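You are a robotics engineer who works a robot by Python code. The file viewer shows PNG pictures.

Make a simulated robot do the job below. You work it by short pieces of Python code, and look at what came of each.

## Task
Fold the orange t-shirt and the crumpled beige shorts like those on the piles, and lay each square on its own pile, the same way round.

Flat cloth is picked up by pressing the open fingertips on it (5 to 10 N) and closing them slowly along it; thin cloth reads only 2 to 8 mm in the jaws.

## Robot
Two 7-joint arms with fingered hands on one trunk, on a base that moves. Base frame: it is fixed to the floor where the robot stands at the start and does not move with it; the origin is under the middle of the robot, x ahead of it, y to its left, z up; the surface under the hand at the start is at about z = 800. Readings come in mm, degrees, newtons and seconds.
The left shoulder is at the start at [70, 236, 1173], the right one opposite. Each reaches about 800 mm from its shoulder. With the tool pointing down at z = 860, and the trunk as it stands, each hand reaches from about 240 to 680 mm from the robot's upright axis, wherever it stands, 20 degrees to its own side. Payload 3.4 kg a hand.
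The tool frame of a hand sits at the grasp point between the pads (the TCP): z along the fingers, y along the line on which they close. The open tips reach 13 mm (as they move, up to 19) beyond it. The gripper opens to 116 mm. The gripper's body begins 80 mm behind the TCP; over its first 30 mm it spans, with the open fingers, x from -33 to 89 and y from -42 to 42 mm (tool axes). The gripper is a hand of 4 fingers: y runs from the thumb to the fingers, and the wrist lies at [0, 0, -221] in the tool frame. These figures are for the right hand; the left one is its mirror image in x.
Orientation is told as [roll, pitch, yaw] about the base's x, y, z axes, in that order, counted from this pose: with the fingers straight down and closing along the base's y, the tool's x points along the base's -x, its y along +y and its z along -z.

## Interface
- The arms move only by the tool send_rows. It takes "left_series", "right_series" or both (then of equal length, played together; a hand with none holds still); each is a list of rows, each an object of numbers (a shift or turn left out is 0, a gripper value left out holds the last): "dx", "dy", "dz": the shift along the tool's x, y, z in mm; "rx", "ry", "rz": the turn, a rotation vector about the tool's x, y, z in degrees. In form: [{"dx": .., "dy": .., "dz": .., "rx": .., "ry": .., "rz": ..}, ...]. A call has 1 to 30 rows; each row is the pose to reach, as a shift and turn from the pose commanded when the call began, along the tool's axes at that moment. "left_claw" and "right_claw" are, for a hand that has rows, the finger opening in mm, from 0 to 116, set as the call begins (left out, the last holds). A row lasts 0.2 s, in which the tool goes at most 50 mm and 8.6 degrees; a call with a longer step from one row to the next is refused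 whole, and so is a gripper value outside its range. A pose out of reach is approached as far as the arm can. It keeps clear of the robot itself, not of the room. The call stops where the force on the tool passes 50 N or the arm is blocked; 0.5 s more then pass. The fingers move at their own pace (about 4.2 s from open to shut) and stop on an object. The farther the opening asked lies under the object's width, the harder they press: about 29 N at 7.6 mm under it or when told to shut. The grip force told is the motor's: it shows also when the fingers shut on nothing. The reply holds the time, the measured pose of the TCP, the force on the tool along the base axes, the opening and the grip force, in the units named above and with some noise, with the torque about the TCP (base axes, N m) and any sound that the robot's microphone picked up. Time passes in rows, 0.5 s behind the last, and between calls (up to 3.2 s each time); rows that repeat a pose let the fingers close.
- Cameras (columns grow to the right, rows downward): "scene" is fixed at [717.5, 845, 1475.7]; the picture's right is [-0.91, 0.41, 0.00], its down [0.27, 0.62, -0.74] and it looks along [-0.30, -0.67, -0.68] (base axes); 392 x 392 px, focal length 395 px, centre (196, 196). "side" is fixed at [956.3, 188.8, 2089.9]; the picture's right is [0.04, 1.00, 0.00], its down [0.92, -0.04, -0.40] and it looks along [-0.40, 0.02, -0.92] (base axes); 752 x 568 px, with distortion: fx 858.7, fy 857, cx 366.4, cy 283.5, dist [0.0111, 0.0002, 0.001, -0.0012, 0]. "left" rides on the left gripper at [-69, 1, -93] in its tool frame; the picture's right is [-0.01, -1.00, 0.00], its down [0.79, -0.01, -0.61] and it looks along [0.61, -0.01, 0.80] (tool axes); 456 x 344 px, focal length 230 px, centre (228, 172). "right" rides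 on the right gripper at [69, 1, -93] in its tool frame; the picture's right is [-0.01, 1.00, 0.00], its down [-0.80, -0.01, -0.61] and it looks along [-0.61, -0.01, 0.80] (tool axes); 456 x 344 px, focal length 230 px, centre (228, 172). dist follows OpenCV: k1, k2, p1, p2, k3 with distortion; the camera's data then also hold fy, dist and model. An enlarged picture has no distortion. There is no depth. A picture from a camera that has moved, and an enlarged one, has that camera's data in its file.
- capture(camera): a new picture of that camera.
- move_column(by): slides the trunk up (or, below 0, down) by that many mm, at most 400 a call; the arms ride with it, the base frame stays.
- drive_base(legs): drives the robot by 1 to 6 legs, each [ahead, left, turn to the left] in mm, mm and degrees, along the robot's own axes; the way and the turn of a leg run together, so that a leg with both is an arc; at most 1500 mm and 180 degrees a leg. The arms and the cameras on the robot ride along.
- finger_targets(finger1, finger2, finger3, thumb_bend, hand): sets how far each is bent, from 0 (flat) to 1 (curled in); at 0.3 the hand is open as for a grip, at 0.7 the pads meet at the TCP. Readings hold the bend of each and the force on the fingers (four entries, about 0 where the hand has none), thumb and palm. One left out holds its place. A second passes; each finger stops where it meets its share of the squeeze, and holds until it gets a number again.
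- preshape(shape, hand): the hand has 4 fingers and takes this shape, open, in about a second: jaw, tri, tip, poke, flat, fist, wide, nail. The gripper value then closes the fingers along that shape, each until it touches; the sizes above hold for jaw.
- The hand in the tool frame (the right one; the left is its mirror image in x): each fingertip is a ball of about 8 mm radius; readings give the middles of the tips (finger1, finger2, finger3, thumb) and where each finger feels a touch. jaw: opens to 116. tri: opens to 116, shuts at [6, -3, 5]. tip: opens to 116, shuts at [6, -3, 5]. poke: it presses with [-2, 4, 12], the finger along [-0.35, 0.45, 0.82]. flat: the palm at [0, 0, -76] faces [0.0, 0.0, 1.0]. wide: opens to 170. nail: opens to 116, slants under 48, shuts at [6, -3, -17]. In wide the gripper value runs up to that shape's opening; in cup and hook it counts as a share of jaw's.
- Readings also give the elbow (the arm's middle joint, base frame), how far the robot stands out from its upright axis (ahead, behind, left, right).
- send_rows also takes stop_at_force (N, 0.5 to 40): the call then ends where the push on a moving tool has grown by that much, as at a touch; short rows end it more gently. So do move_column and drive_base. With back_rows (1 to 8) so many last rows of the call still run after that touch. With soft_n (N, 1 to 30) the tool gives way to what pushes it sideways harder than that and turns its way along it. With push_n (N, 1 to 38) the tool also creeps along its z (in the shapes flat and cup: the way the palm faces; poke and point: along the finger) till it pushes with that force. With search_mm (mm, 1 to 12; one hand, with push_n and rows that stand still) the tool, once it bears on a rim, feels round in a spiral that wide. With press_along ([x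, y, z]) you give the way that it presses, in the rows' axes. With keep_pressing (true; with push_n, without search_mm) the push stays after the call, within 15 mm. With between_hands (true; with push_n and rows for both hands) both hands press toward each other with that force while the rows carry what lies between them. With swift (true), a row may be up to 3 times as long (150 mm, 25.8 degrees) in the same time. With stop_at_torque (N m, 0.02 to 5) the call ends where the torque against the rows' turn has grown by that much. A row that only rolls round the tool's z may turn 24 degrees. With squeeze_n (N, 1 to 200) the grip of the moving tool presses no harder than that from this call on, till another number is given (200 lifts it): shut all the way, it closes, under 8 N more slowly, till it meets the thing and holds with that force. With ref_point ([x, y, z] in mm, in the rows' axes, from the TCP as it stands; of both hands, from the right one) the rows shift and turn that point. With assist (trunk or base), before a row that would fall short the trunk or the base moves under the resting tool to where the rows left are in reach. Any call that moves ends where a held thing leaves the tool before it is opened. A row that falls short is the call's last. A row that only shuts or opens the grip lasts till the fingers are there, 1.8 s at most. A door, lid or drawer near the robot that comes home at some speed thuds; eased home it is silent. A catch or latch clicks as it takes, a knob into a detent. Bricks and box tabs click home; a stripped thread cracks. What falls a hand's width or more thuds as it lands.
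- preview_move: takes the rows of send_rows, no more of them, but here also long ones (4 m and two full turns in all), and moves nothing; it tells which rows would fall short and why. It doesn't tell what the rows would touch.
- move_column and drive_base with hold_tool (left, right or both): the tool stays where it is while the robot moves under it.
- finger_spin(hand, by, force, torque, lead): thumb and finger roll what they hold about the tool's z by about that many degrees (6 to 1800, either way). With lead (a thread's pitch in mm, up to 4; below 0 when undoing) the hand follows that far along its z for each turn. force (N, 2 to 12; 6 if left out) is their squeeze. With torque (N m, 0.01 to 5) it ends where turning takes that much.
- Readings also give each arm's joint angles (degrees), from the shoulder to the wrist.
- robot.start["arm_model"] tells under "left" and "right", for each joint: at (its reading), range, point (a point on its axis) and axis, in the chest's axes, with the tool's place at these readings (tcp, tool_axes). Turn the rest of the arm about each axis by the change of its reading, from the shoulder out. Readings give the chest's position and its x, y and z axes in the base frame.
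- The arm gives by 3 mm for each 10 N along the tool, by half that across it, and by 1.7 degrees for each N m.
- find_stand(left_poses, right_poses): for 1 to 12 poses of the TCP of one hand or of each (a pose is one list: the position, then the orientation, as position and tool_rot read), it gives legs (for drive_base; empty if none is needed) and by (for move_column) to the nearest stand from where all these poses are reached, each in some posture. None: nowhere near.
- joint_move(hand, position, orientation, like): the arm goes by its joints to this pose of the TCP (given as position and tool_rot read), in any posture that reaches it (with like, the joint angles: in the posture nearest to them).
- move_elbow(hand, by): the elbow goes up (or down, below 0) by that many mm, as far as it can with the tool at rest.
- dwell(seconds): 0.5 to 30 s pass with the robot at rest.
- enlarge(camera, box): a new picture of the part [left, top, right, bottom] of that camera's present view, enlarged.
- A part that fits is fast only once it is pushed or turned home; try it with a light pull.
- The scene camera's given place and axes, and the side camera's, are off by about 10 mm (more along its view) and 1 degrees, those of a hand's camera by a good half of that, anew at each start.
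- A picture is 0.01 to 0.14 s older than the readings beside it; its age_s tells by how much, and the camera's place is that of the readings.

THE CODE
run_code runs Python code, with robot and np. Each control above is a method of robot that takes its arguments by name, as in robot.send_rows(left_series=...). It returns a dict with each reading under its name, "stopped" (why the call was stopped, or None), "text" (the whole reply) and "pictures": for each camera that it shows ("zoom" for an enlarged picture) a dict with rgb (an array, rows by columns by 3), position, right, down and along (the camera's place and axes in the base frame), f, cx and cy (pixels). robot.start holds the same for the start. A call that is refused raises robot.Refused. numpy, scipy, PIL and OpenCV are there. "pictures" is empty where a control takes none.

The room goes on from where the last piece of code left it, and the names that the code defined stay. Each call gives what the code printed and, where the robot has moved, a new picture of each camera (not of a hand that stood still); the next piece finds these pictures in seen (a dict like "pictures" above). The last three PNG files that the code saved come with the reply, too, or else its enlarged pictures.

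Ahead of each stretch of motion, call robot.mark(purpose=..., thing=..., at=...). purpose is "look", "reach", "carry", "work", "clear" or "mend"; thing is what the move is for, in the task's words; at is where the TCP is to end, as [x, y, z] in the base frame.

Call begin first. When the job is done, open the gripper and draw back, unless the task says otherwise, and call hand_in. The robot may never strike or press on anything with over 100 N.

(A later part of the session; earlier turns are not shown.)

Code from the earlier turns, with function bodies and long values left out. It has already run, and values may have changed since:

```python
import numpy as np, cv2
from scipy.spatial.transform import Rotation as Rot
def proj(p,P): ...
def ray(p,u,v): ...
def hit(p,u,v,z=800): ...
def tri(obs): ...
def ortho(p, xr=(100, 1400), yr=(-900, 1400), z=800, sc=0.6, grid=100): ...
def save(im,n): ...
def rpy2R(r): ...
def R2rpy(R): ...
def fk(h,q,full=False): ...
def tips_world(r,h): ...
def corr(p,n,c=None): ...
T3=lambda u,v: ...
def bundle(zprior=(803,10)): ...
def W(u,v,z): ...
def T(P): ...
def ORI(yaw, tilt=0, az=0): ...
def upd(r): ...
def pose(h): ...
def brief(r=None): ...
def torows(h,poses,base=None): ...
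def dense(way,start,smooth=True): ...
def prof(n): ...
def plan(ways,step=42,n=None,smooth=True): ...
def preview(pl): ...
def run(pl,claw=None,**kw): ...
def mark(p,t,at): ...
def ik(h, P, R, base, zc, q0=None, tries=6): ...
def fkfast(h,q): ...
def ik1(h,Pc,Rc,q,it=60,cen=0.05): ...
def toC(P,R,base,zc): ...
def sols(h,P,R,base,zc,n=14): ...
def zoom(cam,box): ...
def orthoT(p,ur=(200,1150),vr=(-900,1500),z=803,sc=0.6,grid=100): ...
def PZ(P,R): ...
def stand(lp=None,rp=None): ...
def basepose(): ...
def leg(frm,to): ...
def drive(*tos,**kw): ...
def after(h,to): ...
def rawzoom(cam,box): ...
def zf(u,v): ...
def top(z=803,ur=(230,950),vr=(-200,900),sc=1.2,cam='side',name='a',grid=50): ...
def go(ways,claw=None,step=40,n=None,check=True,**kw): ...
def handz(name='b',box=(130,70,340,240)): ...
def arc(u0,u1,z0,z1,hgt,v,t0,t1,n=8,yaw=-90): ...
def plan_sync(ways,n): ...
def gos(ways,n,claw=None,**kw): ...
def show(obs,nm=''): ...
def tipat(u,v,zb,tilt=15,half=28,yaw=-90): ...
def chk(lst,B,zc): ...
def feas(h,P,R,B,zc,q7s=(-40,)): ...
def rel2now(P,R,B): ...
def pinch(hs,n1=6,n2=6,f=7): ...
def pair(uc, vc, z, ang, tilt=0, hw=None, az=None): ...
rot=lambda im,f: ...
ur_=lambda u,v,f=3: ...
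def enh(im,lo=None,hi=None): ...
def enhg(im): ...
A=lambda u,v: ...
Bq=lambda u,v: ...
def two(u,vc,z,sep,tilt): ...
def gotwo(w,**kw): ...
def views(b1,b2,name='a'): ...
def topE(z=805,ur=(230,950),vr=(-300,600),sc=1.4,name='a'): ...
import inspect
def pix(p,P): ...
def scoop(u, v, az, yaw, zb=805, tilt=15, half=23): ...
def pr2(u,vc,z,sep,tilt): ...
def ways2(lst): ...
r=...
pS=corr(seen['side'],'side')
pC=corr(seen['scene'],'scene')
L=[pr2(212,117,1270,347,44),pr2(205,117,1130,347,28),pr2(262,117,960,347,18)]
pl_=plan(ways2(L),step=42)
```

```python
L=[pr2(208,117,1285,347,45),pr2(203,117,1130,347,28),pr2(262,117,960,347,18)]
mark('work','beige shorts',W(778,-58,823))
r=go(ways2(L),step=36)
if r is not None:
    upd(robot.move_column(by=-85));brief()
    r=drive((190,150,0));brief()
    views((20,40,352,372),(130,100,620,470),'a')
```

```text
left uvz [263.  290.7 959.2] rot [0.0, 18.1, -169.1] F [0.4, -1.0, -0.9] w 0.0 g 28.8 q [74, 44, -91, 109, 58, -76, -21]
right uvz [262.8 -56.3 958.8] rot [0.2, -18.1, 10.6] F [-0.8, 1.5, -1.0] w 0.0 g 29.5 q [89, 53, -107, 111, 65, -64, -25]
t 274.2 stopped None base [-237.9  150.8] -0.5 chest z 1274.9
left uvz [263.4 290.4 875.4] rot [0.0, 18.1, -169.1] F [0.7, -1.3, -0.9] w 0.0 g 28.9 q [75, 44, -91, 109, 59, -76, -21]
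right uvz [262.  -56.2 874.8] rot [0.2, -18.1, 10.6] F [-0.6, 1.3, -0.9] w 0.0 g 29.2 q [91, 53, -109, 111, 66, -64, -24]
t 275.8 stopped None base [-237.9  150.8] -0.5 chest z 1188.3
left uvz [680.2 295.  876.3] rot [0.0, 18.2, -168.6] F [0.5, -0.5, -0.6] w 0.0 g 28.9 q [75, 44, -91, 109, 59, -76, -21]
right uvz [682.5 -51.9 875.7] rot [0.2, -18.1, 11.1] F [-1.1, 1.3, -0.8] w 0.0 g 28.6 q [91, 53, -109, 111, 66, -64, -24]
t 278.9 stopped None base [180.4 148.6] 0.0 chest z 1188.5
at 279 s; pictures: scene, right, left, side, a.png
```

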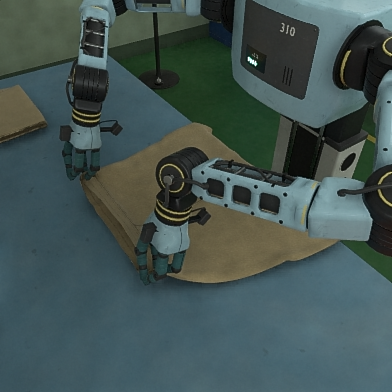

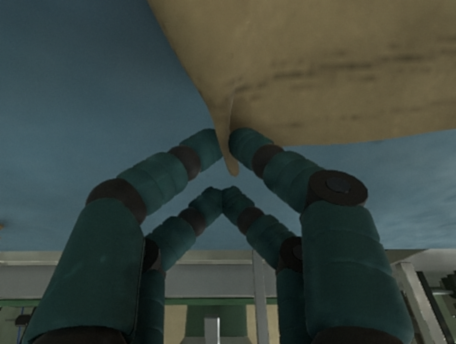

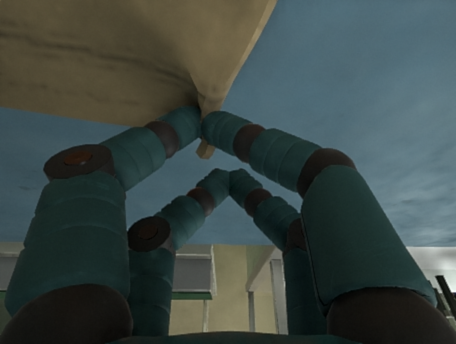

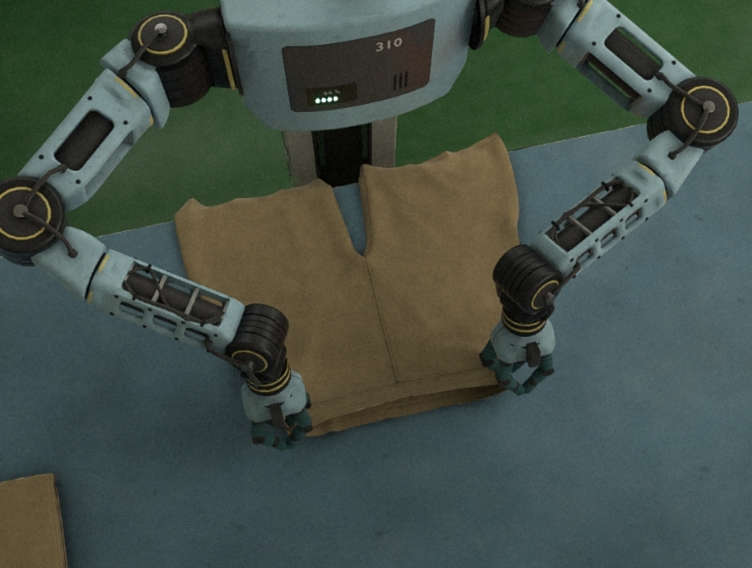

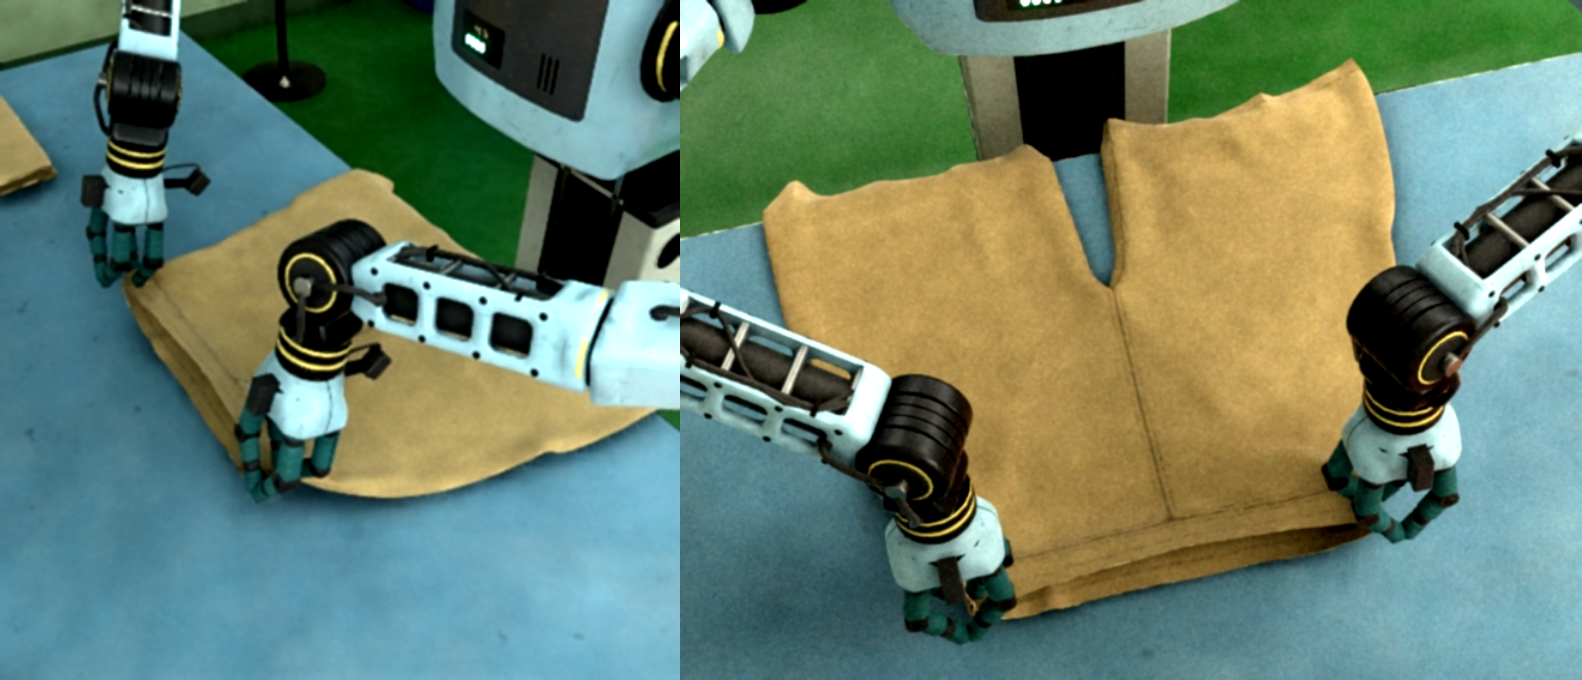

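```python
L=[pr2(730,121,840,347,10),pr2(785,121,820,347,5)]
r=go(ways2(L),step=22)
p=topE(806,(230,900),(-250,500),1.4,'b')
```

```text
left uvz [785.9 294.1 818.9] rot [0.0, 4.9, -169.3] F [0.1, -0.8, 2.2] w 0.0 g 28.9 q [73, 18, -87, 54, 75, -74, -53]
right uvz [785.9 -52.3 819.7] rot [0.0, -5.1, 10.8] F [-1.8, 0.5, 2.1] w 0.0 g 29.1 q [80, 26, -103, 58, 88, -67, -56]
t 283.6 stopped None base [180.5 148.6] 0.0 chest z 1188.6
at 284 s; pictures: scene, right, left, side, b.png
```

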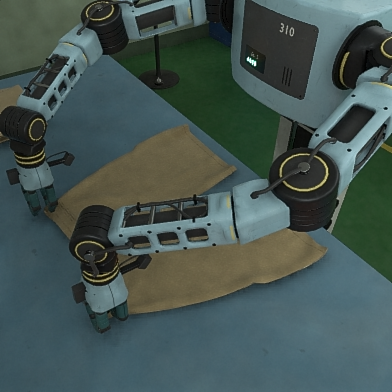

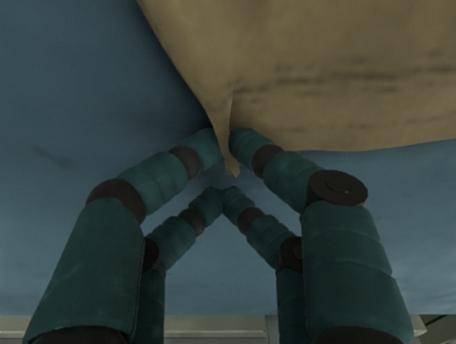

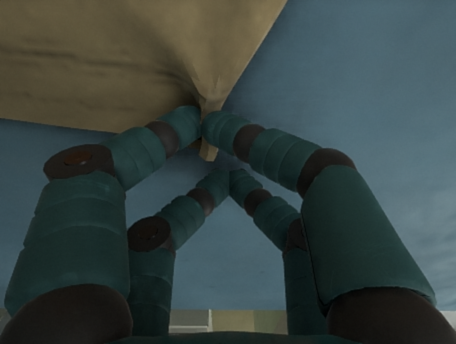

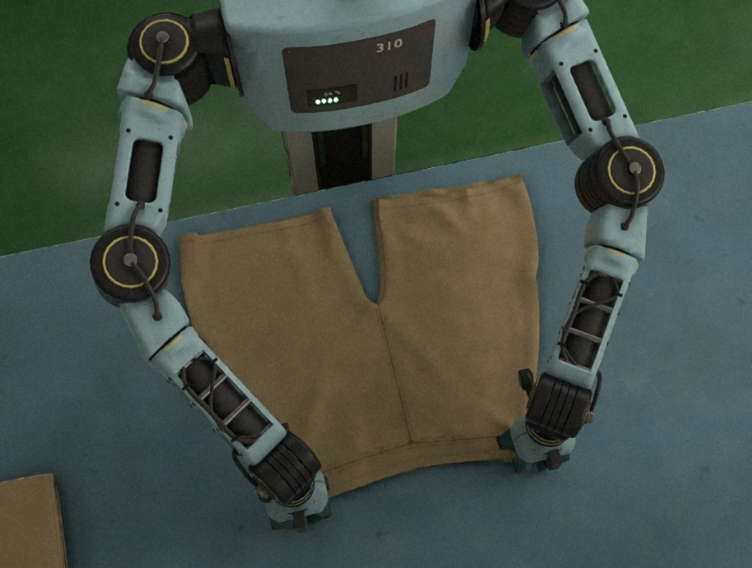

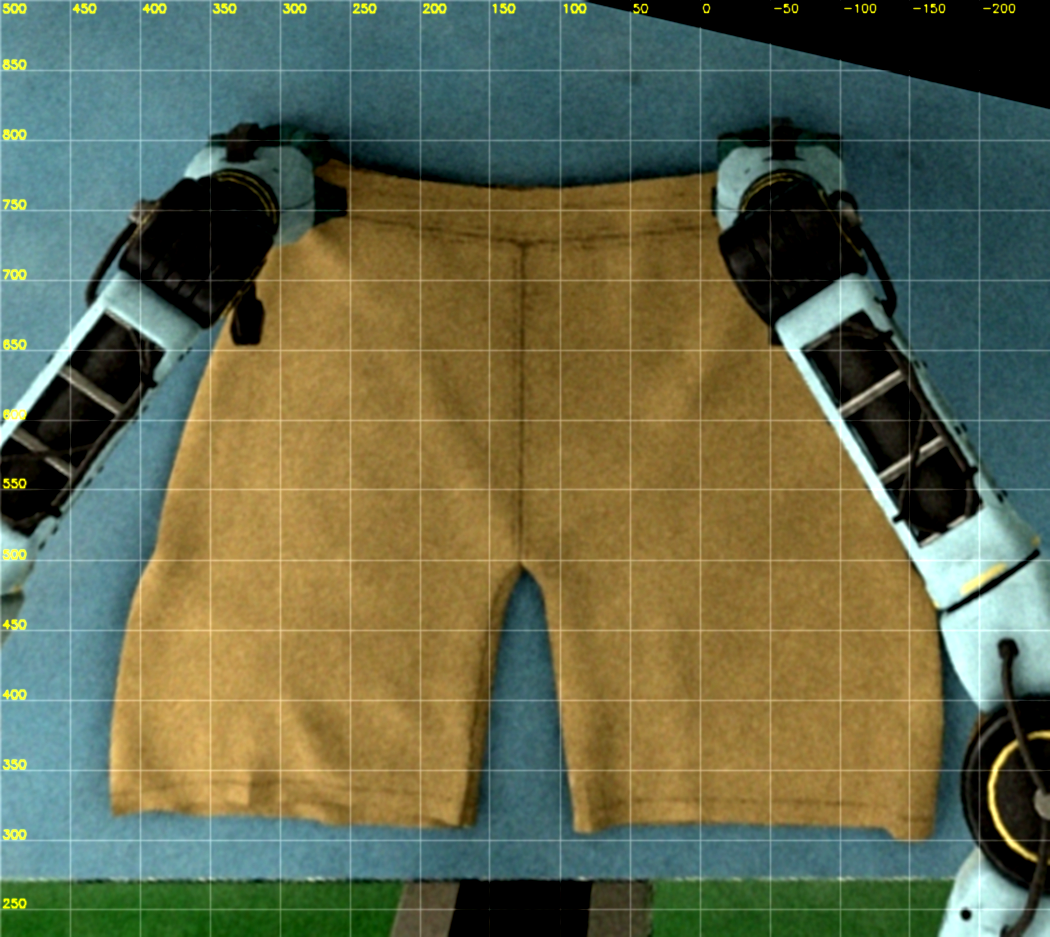

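```python
B1=(182,685,-60)
PH,RH=scoop(349,431,-90,0)
print(T(PH))
chk([('left',pose('left')[0],pose('left')[1]),('right',PH,RH),('right',PH+np.array([0,0,70.]),RH)],B1,1188)
chk([('left',pose('left')[0],pose('left')[1])],(195,420,-30),1188)
top_=[('left',W(785,100,982),ORI(-180,52,-72)),('right',W(352,45,1085),ORI(0,5,-90))]
for B in(B1,(184,470,-60),(185,250,-60)):
    print(B);chk(top_,B,1188)
chk([('left',W(785,-40,826),ORI(-180,18,90)),('right',W(345,-158,826),ORI(0,30,90))],(185,250,-60),1188)
Pn,Rn=rel2now(PH+np.array([0,0,70.]),RH,B1);print(T(Pn),R2rpy(Rn))
```

```text
[349.         410.07780122 823.78246717]
   left [786. 294. 819.] err 8.1 [72, 17, -72, 19, 68, -75, -28] elbow [326. 288. -75.] m 17
   right [349. 410. 824.] err 0.0 [76, 9, -107, 111, 59, -89, -42] elbow [ 331. -254.  -76.] m 26
   right [349. 410. 894.] err 0.0 [92, 8, -106, 117, 75, -86, -39] elbow [ 342. -249.    2.] m 27
   left [786. 294. 819.] err 0.0 [69, 28, -83, 66, 70, -78, -21] elbow [307. 337. -87.] m 37
(182, 685, -60)
   left [785. 100. 982.] err 0.0 [78, 16, -67, 26, 73, -36, -25] elbow [334. 283. -46.] m 24
   right [ 352.   45. 1085.] err 0.0 [100, 8, -84, 30, 85, -99, -129] elbow [ 337. -249.   52.] m 16
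(184, 470, -60)
   left [785. 100. 982.] err 0.0 [61, 72, -69, 101, 60, -37, 8] elbow [169. 486. -42.] m 43
   right [ 352.   45. 1085.] err 0.0 [110, 26, -93, 97, 104, -95, -80] elbow [ 310. -334.   88.] m 20
(185, 250, -60)
   left [785. 100. 982.] err 0.0 [65, 117, -87, 124, 101, -16, -33] elbow [-23. 490.  45.] m 20
   right [ 352.   45. 1085.] err 0.0 [116, 7, -85, 115, 114, -90, -42] elbow [ 314. -245.  122.] m 25
   left [785. -40. 826.] err 0.0 [72, 25, -81, 28, 73, -92, -27] elbow [316. 325. -75.] m 23
   right [ 345. -158.  826.] err 0.0 [64, 23, -80, 70, 97, -89, -106] elbow [ 305. -319. -112.] m 26
[502.11216259 155.73128104 893.78246717] [-15.    0.   70.7]
at 284 s; pictures: none, as the robot has not moved
```

```python
B1=(180,655,-58)
PL,RL=W(786,294,823),ORI(-180,12,-55)
chk([('left',PL,RL),('right',PH,RH)],B1,1188)
mark('clear','beige shorts',W(786,-66,860))
r=go({'right':[(W(786,-64,823),ORI(0,12,70))]},claw={'right':30},n=7)
Pn,Rn=rel2now(PH+np.array([0,0,75.]),RH,B1)
mark('reach','beige shorts',PH)
r=gos({'right':[(W(780,-70,870),ORI(5,12,70)),(W(650,-10,905),ORI(25,5,0)),(Pn,Rn)],'left':[(PL,RL)]},n=14)
p=topE(806,(230,900),(-250,500),1.4,'b')
```

```text
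left [786. 294. 823.] err 0.0 [67, 36, -75, 53, 70, -68, -15] elbow [288. 374. -86.] m 47
   right [349. 410. 824.] err 0.0 [76, 6, -109, 113, 61, -89, -35] elbow [ 333. -239.  -73.] m 26
left uvz [786.3 294.  818.9] rot [0.0, 4.9, -169.3] F [-1.0, -0.4, 2.0] w 0.0 g 28.7 q [73, 18, -87, 53, 75, -74, -53]
right uvz [786.8 -64.6 822.1] rot [11.3, -4.0, 10.1] F [-0.1, 0.5, -0.5] w 30.7 g 0.1 q [77, 32, -96, 56, 97, -65, -68]
t 285.3 stopped None base [180.5 148.6] 0.0 chest z 1188.5
Traceback (most recent call last):
  File "code99", line 8, in <module>
    r=gos({'right':[(W(780,-70,870),ORI(5,12,70)),(W(650,-10,905),ORI(25,5,0)),(Pn,Rn)],'left':[(PL,RL)]},n=14)
  File "code32", line 20, in gos
    r=run(pl,claw,**kw);brief();return r
  File "code7", line 65, in run
    r=upd(robot.send_rows(**a,**kw))
          ~~~~~~~~~~~~~~~^^^^^^^^^^
Refused: row 11 steps farther than a row can; nothing moved
at 285 s; pictures: scene, right, side
```

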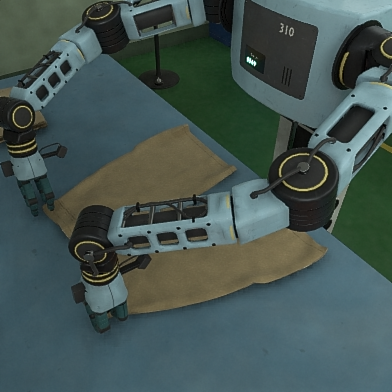

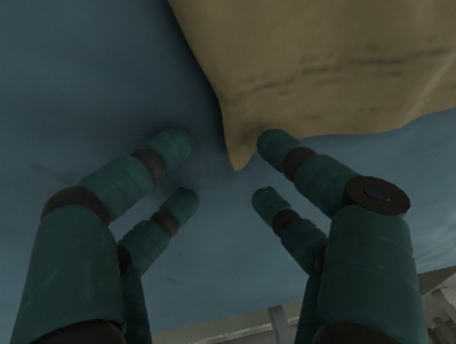

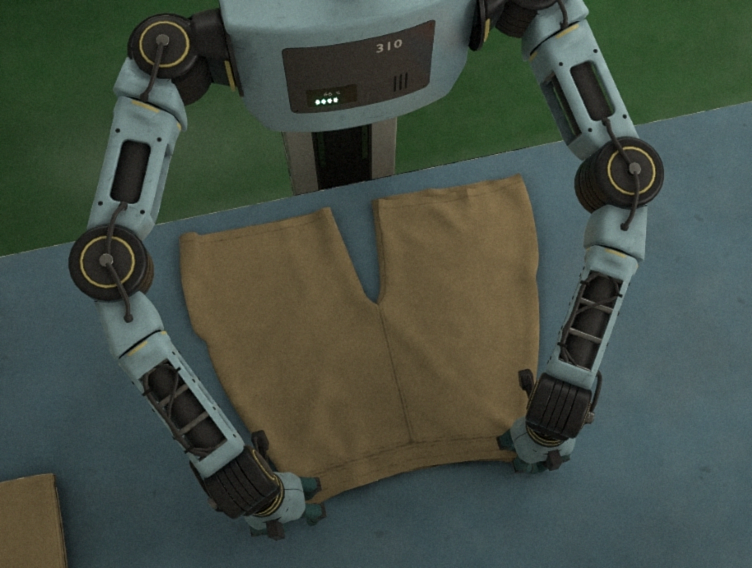

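```python
r=gos({'right':[(W(780,-70,870),ORI(8,12,70)),(W(650,30,905),ORI(34,5,0)),(Pn,Rn)],'left':[(PL,RL)]},n=15)
p=topE(806,(230,900),(-250,500),1.4,'b')
if r is not None:
    r=drive((190,400,-29),B1,hold_tool='left');brief();print(r['text'][:300])
    pr=corr(robot.capture(camera='right')['pictures']['right'],'right')
    save(enh(orthoT(pr,(270,480),(300,520),805,4,50)),'c')
```

```text
left uvz [785.4 294.4 823.3] rot [9.8, 6.7, -168.5] F [0.5, -0.1, -0.1] w 0.0 g 28.8 q [70, 25, -82, 60, 79, -69, -56]
right uvz [476.8 162.1 899.2] rot [-14.9, 0.0, 69.0] F [-0.7, 0.1, 0.0] w 30.7 g 0.1 q [92, 6, -105, 121, 76, -88, -31]
t 289.7 stopped None base [180.5 148.6] 0.0 chest z 1187.9
left uvz [785.2 290.1 822.2] rot [9.9, 6.5, -169.2] F [-0.2, -0.2, 0.2] w 0.0 g 28.4 q [70, 37, -81, 54, 75, -66, -14]
right uvz [344.6 407.1 898.8] rot [-14.8, 0.0, 11.3] F [0.2, 0.7, 0.1] w 30.7 g 0.1 q [92, 6, -106, 121, 76, -88, -31]
t 300.7 stopped None base [173.3 647.9] -57.4 chest z 1189.0
clock: 300.7
left_position: [717.7, 430.8, 822.2]
left_tool_rot: [9.9, 6.5, -169.2]
left_force: [-0.2, -0.2, 0.2]
left_moment: [0.05, 0.04, 0.02]
left_width: 0.0
left_finger_force: 28.4
left_shape: jaw
left_bend: [0.63, 0.71, 0.71, 0.74]
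left_finger forces: [0.1, 0.0, 0.0, 0.1, 0.1, 0.0]
left_finger
at 301 s; pictures: scene, right, left, side, b.png, c.png
```

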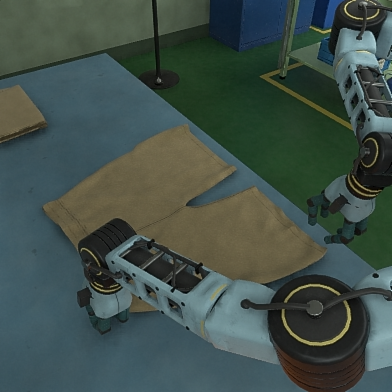

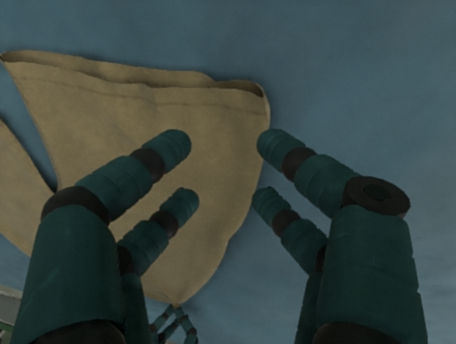

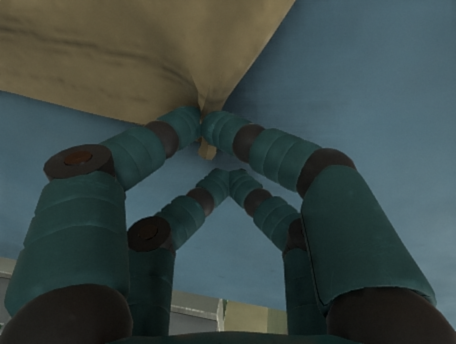

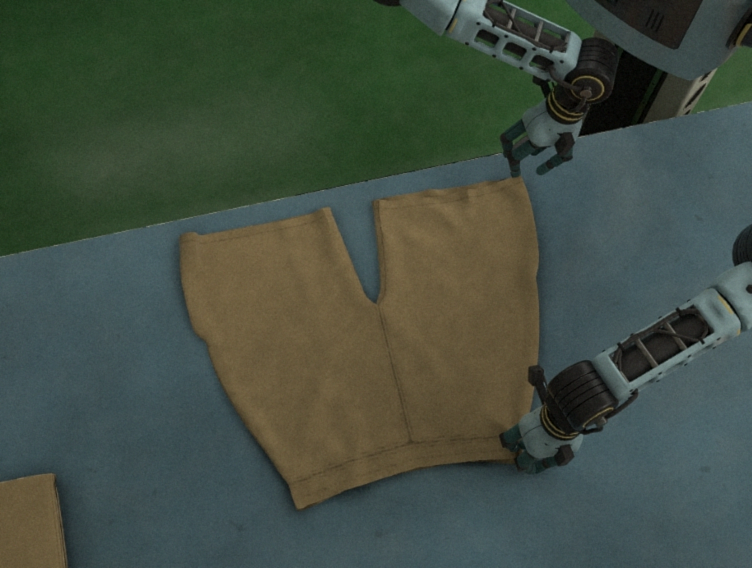

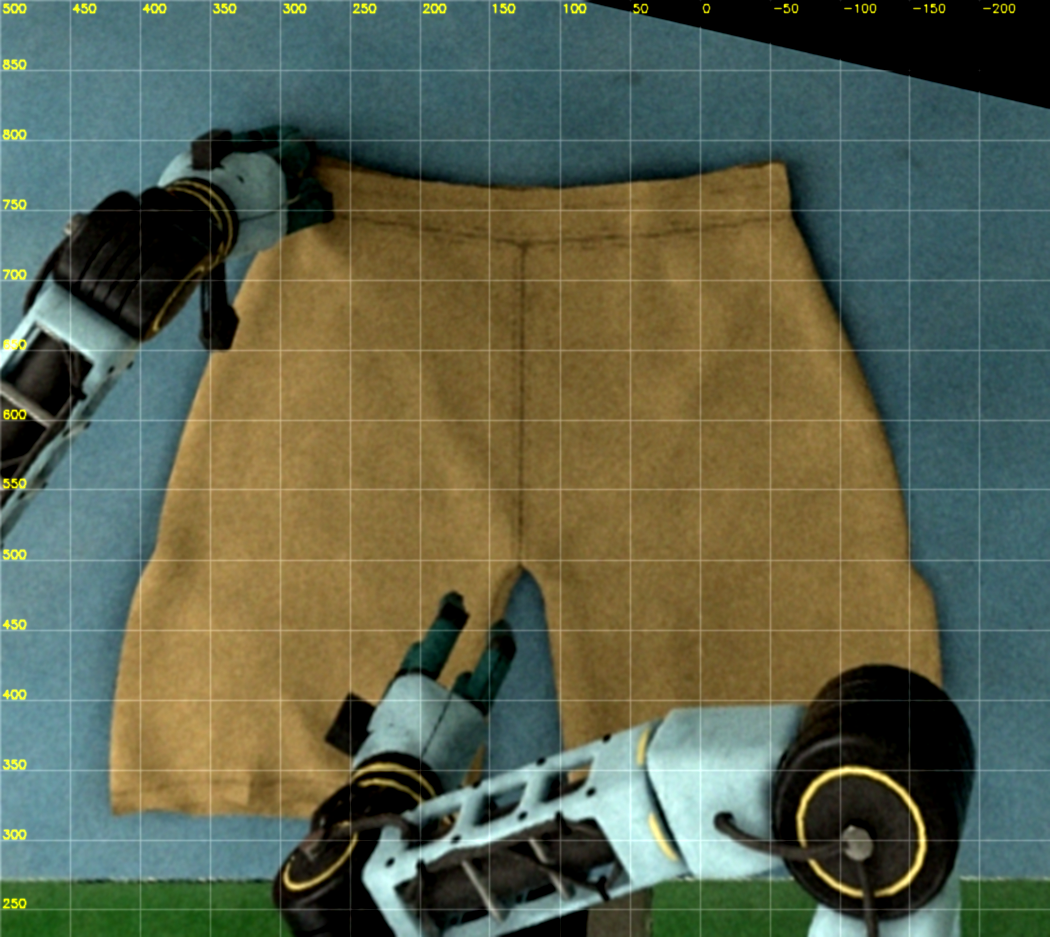

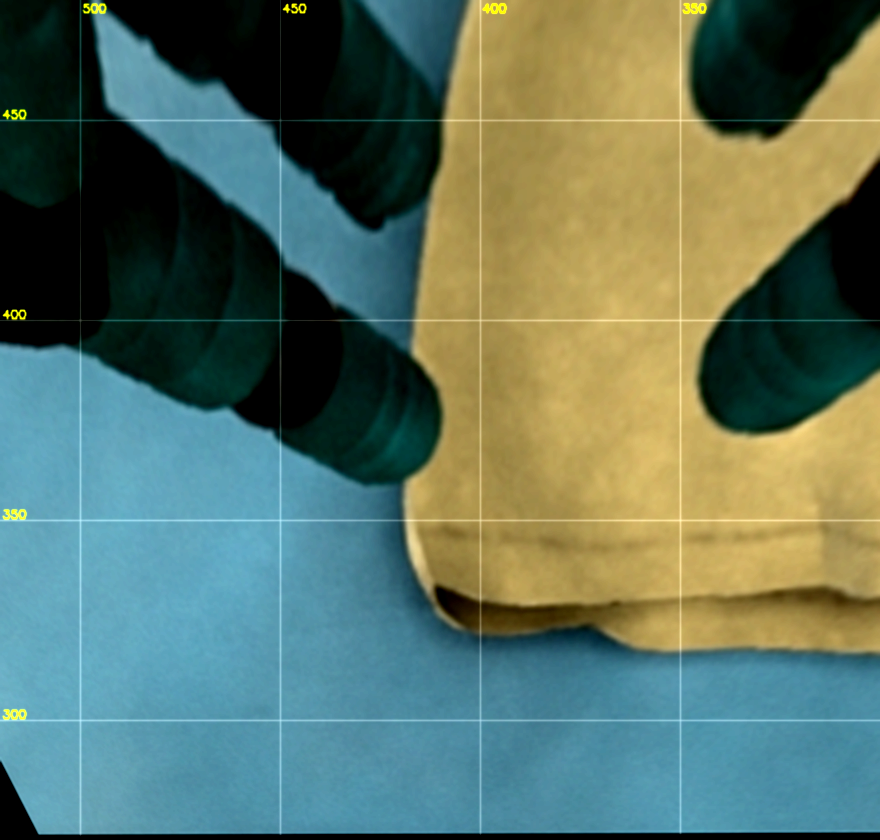

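```python
p=topE(806,(230,900),(-250,500),1.4,'b')
PH,RH=scoop(354,431,-90,0)
mark('reach','beige shorts',PH)
r=go({'right':[(PH,RH)]},step=28)
pinch(['right'],n1=4,n2=6,f=6)
pr=corr(robot.capture(camera='right')['pictures']['right'],'right')
save(cv2.resize(enh(pr['rgb']),None,fx=2,fy=2,interpolation=cv2.INTER_CUBIC),'c')
```

```text
left uvz [785.3 290.4 822.5] rot [10.0, 6.6, -169.1] F [-0.4, -0.1, -0.1] w 0.0 g 29.1 q [70, 37, -81, 54, 75, -66, -14]
right uvz [353.8 410.5 823.6] rot [-15.1, -0.2, 10.8] F [-0.2, 0.7, 0.1] w 30.7 g 0.1 q [84, 1, -115, 113, 66, -83, -30]
t 301.9 stopped None base [173.3 647.8] -57.4 chest z 1189.0
pressed [([354.1, 409.7, 819.5], [-0.5, 3.1, 6.1])]
left uvz [785.  290.6 822.8] rot [10.0, 6.6, -169.2] F [-0.3, -0.2, -0.1] w 0.0 g 28.6 q [70, 37, -81, 54, 75, -66, -15]
right uvz [354.  407.6 815.5] rot [-15.2, 0.0, 10.8] F [0.0, 1.8, 6.7] w 0.0 g 28.9 q [84, 1, -116, 112, 65, -82, -31]
t 307.0 stopped None base [173.3 647.8] -57.4 chest z 1188.9
[[[18.9, 9.8, 4.5], [-18.7, 4.0, 3.9], [-18.4, -10.4, 3.9], [18.6, -4.6, 3.6]]]
at 307 s; pictures: scene, right, side, b.png, c.png
```

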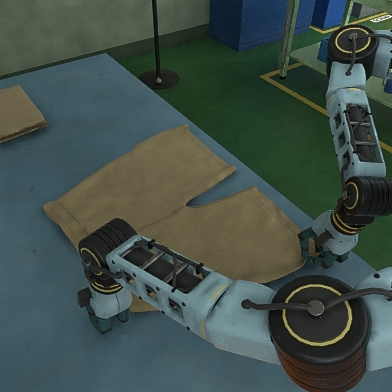

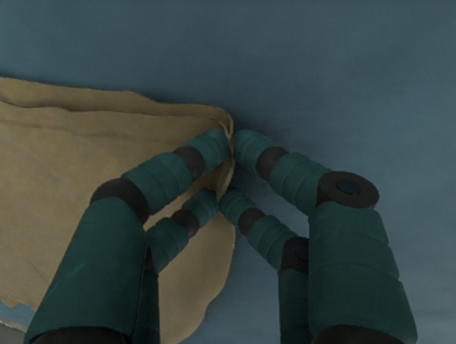

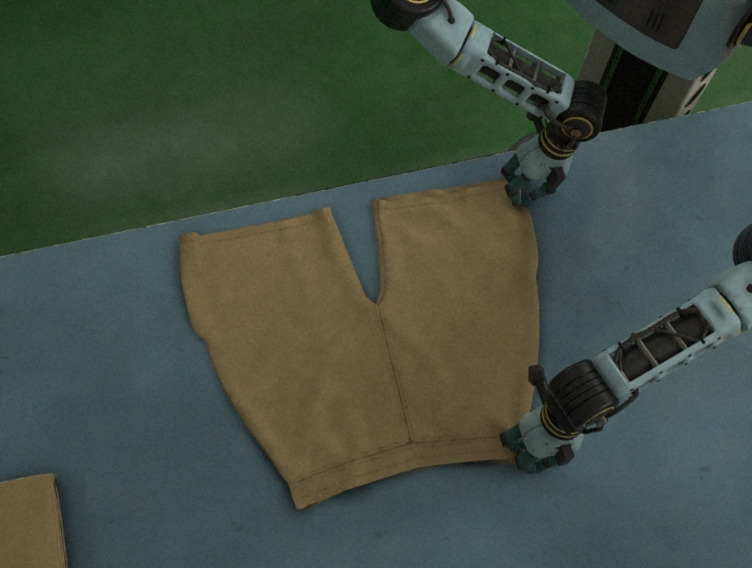

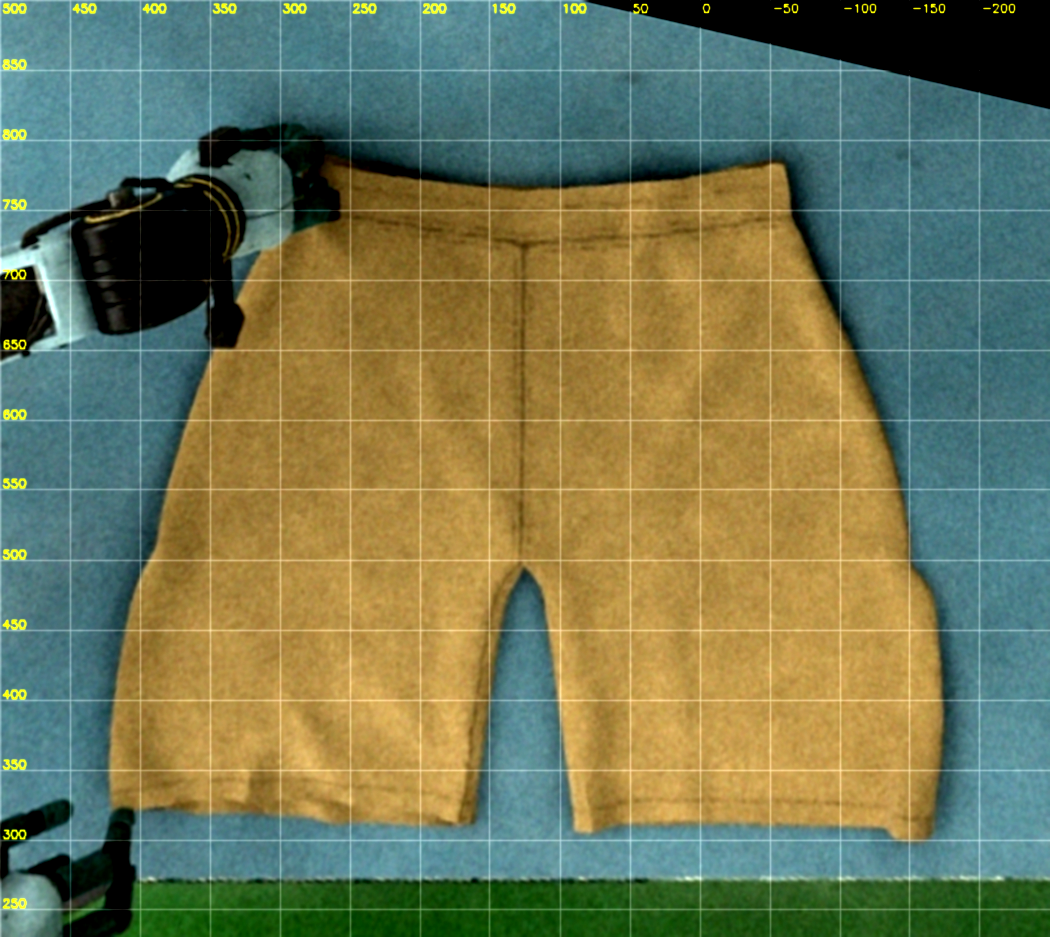

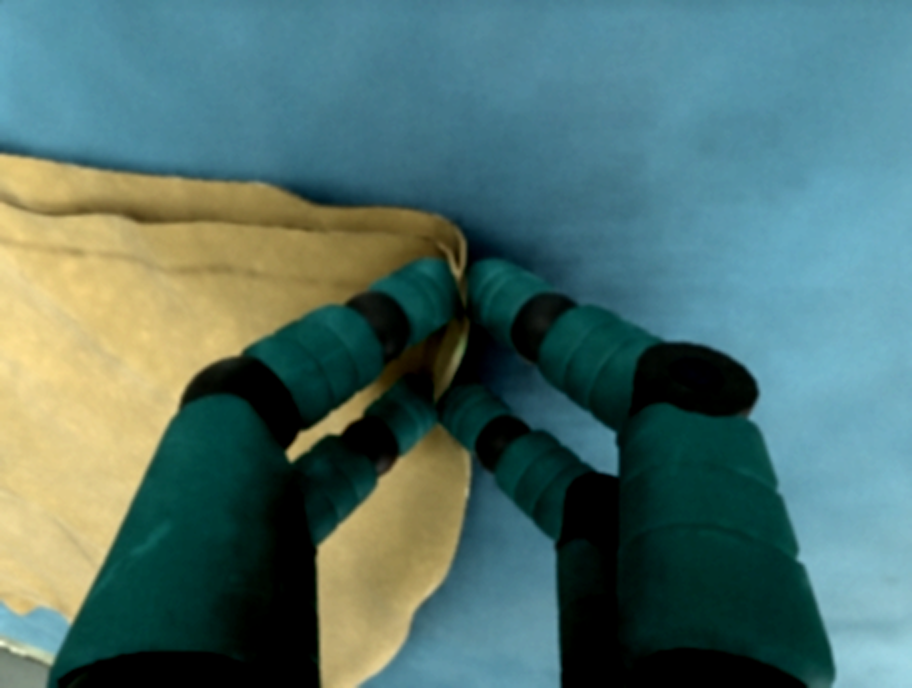

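```python
def lerp(a,b,f): return a+(b-a)*f
wl=[];wr=[]
N=12
for k in range(1,N+1):
    f=k/N
    tl=np.radians(98*f);tr=np.radians(105*f)
    rl=lerp(163,157,min(1,2*f));rr=lerp(281,272,min(1,2*f))
    wl.append((W(785,127+rl*np.cos(tl),821+rl*np.sin(tl)),ORI(-180,lerp(12,48,f**1.3),lerp(-55,-68,f))))
    wr.append((W(lerp(354,350,f),127+rr*np.cos(tr),816+rr*np.sin(tr)),ORI(0,lerp(15,3,f),-90)))
B2=(180,245,-58)
for B in(basepose(),(177,450,-58),B2): chk([('left',*wl[-1]),('right',*wr[-1])],B,1189)
chk([('left',W(785,-42,826),ORI(-180,18,90)),('right',W(340,-158,826),ORI(0,30,90))],B2,1189)
mark('work','beige shorts',W(340,-158,826))
r=gos({'left':wl,'right':wr},n=18)
views((20,40,352,372),(130,100,620,470),'a')
```

```text
left [785. 105. 976.] err 0.0 [77, 22, -72, 40, 66, -41, -14] elbow [326. 312. -51.] m 38
   right [ 350.   57. 1079.] err 0.0 [102, 22, -90, 58, 94, -99, -112] elbow [ 325. -316.   56.] m 16
   left [785. 105. 976.] err 0.0 [62, 71, -69, 101, 60, -42, 7] elbow [174. 484. -43.] m 43
   right [ 350.   57. 1079.] err 0.0 [110, 28, -92, 102, 106, -94, -74] elbow [ 309. -340.   85.] m 21
   left [785. 105. 976.] err 0.0 [60, 114, -81, 124, 87, -20, -18] elbow [ -5. 495.  47.] m 20
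   right [ 350.   57. 1079.] err 0.0 [114, 7, -84, 116, 113, -89, -38] elbow [ 317. -244.  114.] m 26
   left [785. -42. 826.] err 1.8 [73, 15, -77, 11, 68, -90, -35] elbow [329. 277. -72.] m 9
   right [ 340. -158.  826.] err 0.0 [63, 27, -80, 74, 97, -88, -104] elbow [ 298. -337. -113.] m 27
left uvz [785.  104.1 976.5] rot [45.7, 16.3, -162.4] F [-0.1, 0.3, -0.9] w 0.0 g 28.5 q [77, 24, -74, 45, 64, -42, -9]
right uvz [ 348.5   55.  1076.2] rot [-2.6, -0.1, 10.7] F [0.6, 0.9, -1.1] w 0.0 g 29.1 q [101, 25, -88, 61, 94, -99, -111]
t 311.2 stopped None base [173.3 647.8] -57.4 chest z 1188.8
at 311 s; pictures: scene, right, left, side, a.png
```

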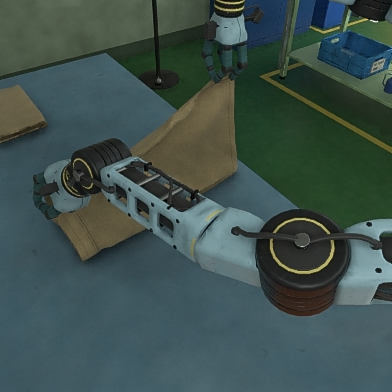

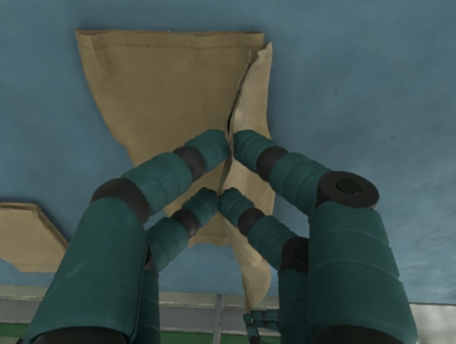

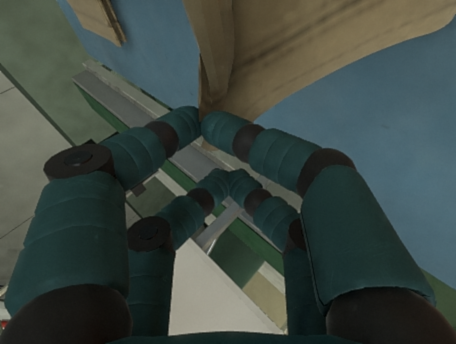

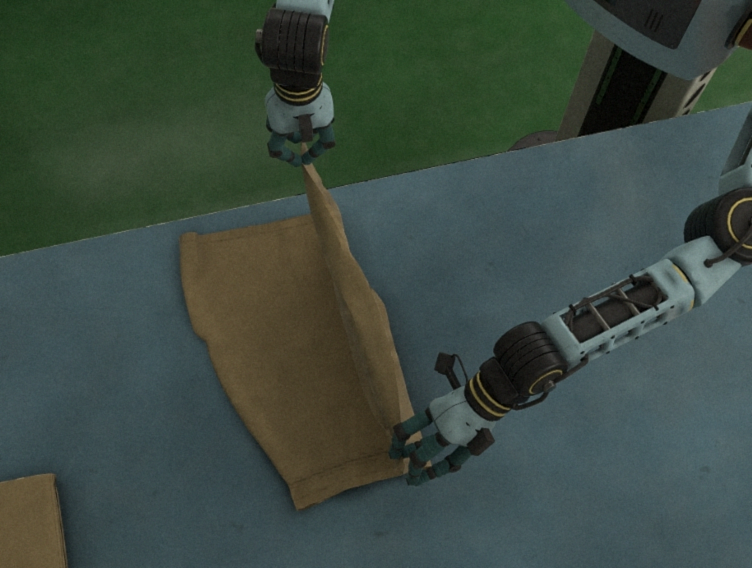

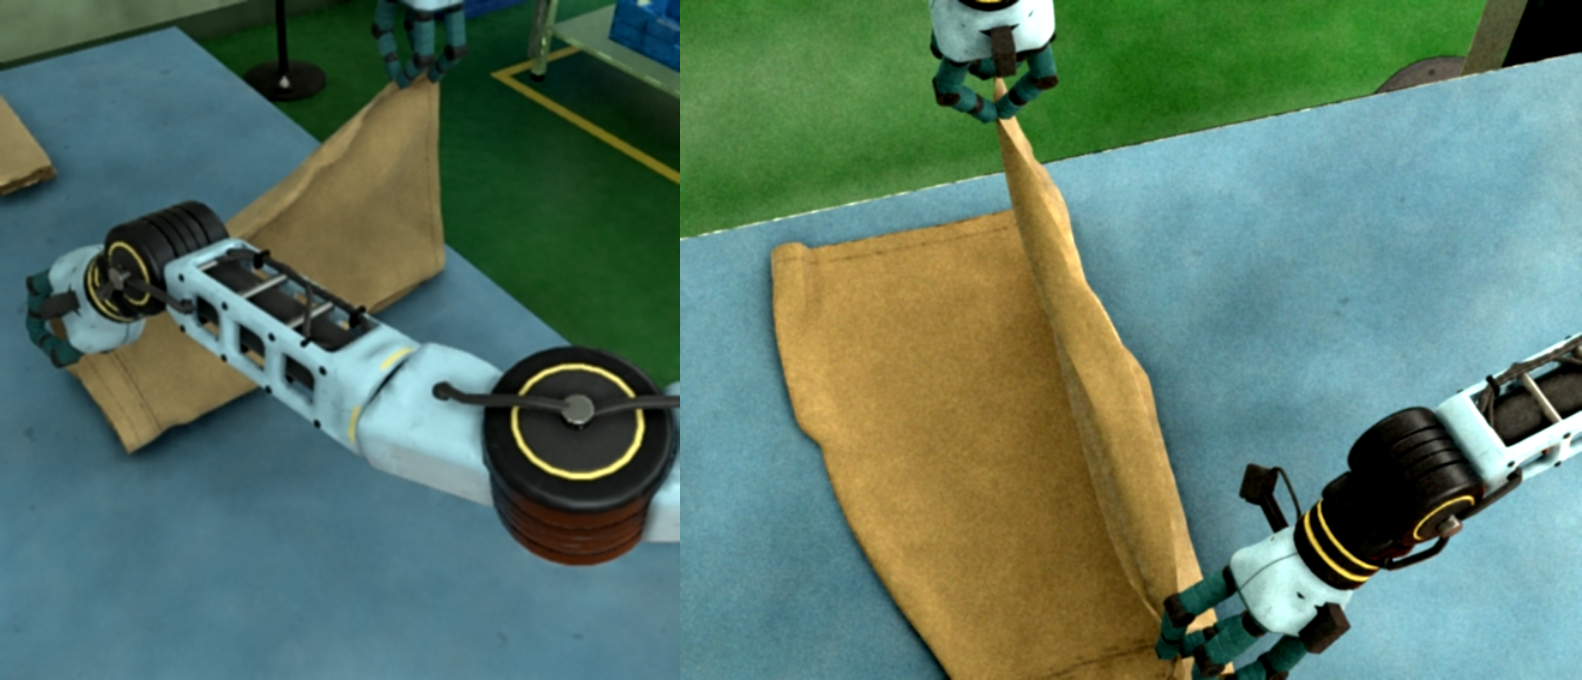

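```python
B2=(180,236,-58)
r=drive(B2,hold_tool='both');brief()
chk([('left',W(785,-42,826),ORI(-180,24,58)),('right',W(340,-158,826),ORI(0,32,90))],basepose(),1189)
p=topE(806,(230,900),(-250,500),1.4,'b')
```

```text
left uvz [790.1 109.4 976.2] rot [45.8, 16.1, -162.3] F [0.3, -0.6, -0.4] w 0.0 g 29.3 q [60, 117, -81, 127, 87, -19, -19]
right uvz [ 354.7   59.4 1075.9] rot [-2.9, 0.0, 10.7] F [0.6, 0.7, -0.6] w 0.0 g 29.4 q [109, 6, -81, 118, 110, -93, -35]
t 321.5 stopped None base [187.1 241.1] -58.0 chest z 1189.1
   left [785. -42. 826.] err 0.0 [72, 28, -88, 45, 66, -91, -12] elbow [310. 338. -76.] m 24
   right [ 340. -158.  826.] err 0.0 [62, 28, -79, 75, 98, -88, -105] elbow [ 294. -342. -116.] m 27
at 322 s; pictures: scene, right, left, side, b.png
```

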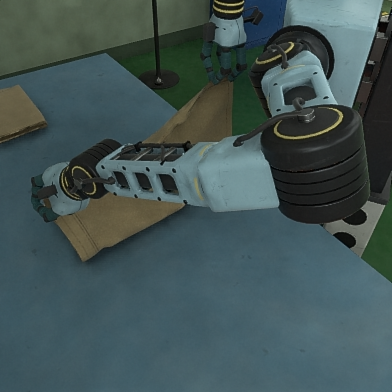

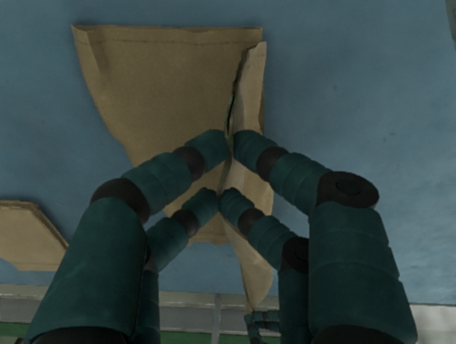

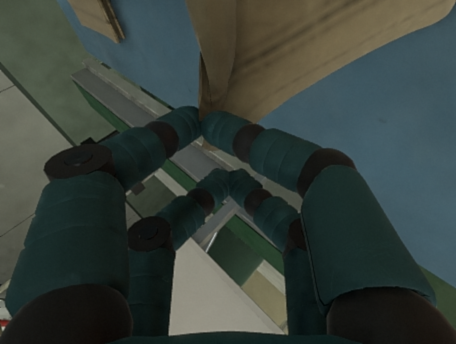

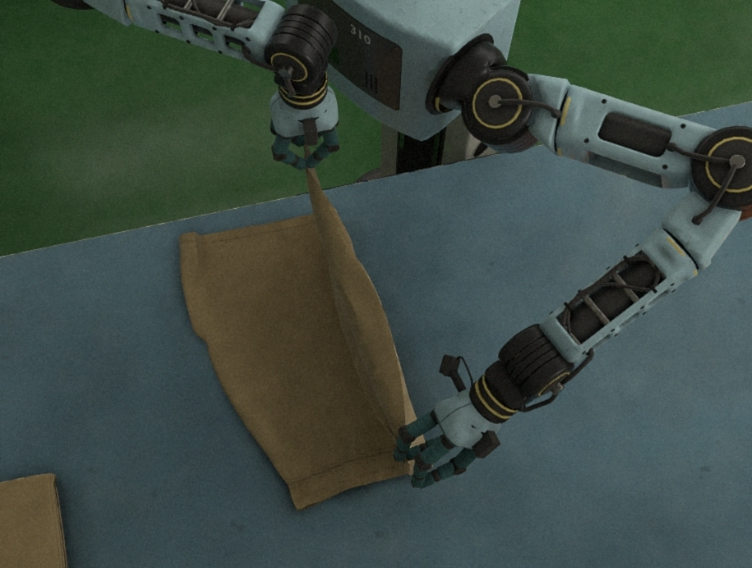

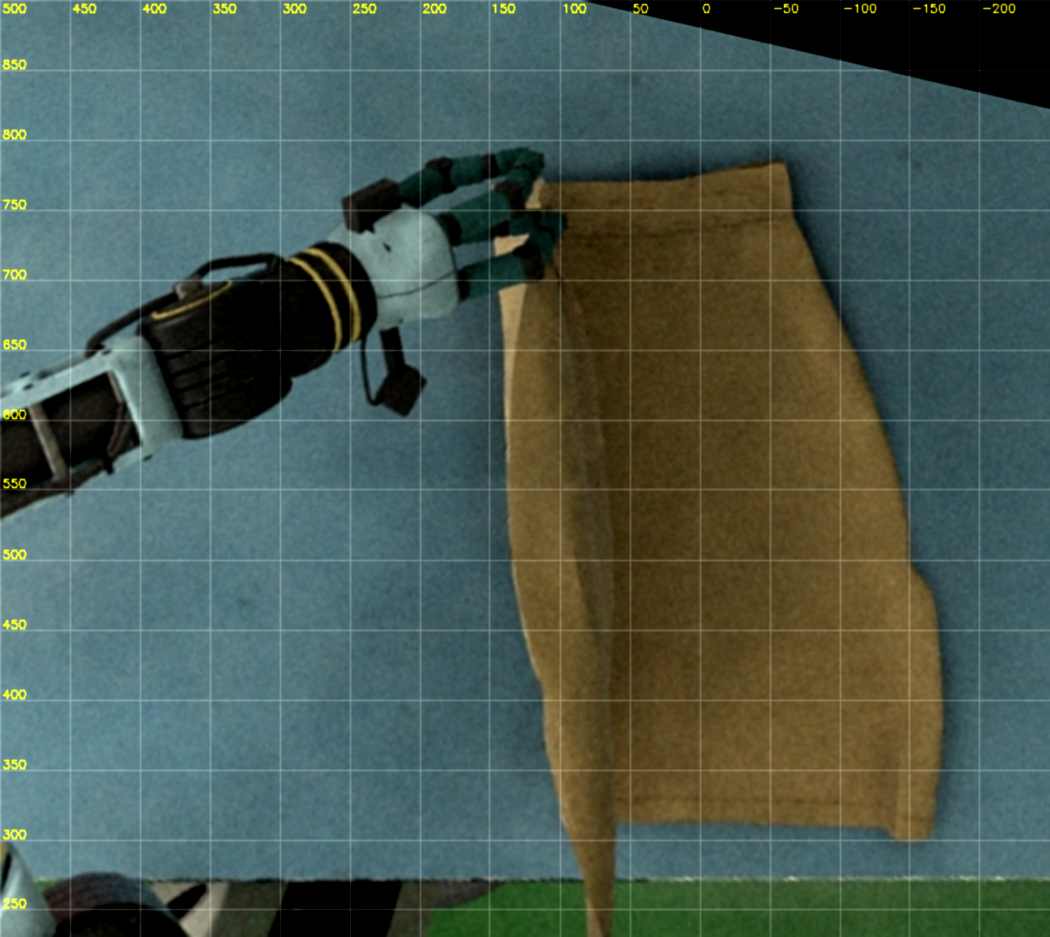

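```python
def slerpR(Ra,Rb,f):
    return Rot.from_rotvec(Rot.from_matrix(Rb@Ra.T).as_rotvec()*f).as_matrix()@Ra
RL0=pose('left')[1];RR0=pose('right')[1]
RL1=ORI(-180,24,62);RR1=ORI(0,30,90)
wl=[];wr=[];N=10
for k in range(1,N+1):
    f=k/N
    tl=np.radians(lerp(97,171,f));tr=np.radians(lerp(104.5,174,f))
    rl=lerp(157,165,f);rr=lerp(270,281,f)
    wl.append((W(lerp(789,786,f),127+rl*np.cos(tl),821+rl*np.sin(tl)),slerpR(RL0,RL1,f)))
    wr.append((W(lerp(354,345,f),127+rr*np.cos(tr),816+rr*np.sin(tr)),slerpR(RR0,RR1,f)))
r=gos({'left':wl,'right':wr},n=14)
p=topE(810,(230,900),(-250,500),1.4,'b')
pr=corr(robot.capture(camera='right')['pictures']['right'],'right');pl=corr(robot.capture(camera='left')['pictures']['left'],'left')
save(cv2.resize(np.hstack([enh(pl['rgb']),enh(pr['rgb'])]),None,fx=1.7,fy=1.7,interpolation=cv2.INTER_CUBIC),'c')
```

```text
left uvz [785.6 -36.8 847.1] rot [-21.3, 10.9, -171.4] F [-0.9, 0.4, 0.1] w 0.0 g 28.6 q [69, 32, -76, 52, 58, -99, -13]
right uvz [ 344.1 -152.2  844.9] rot [29.9, 0.1, 10.8] F [1.3, -0.3, -0.2] w 0.0 g 29.2 q [72, 31, -92, 82, 106, -82, -101]
t 325.9 stopped None base [187.1 241.1] -58.0 chest z 1188.3
at 326 s; pictures: scene, right, left, side, b.png, c.png
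```

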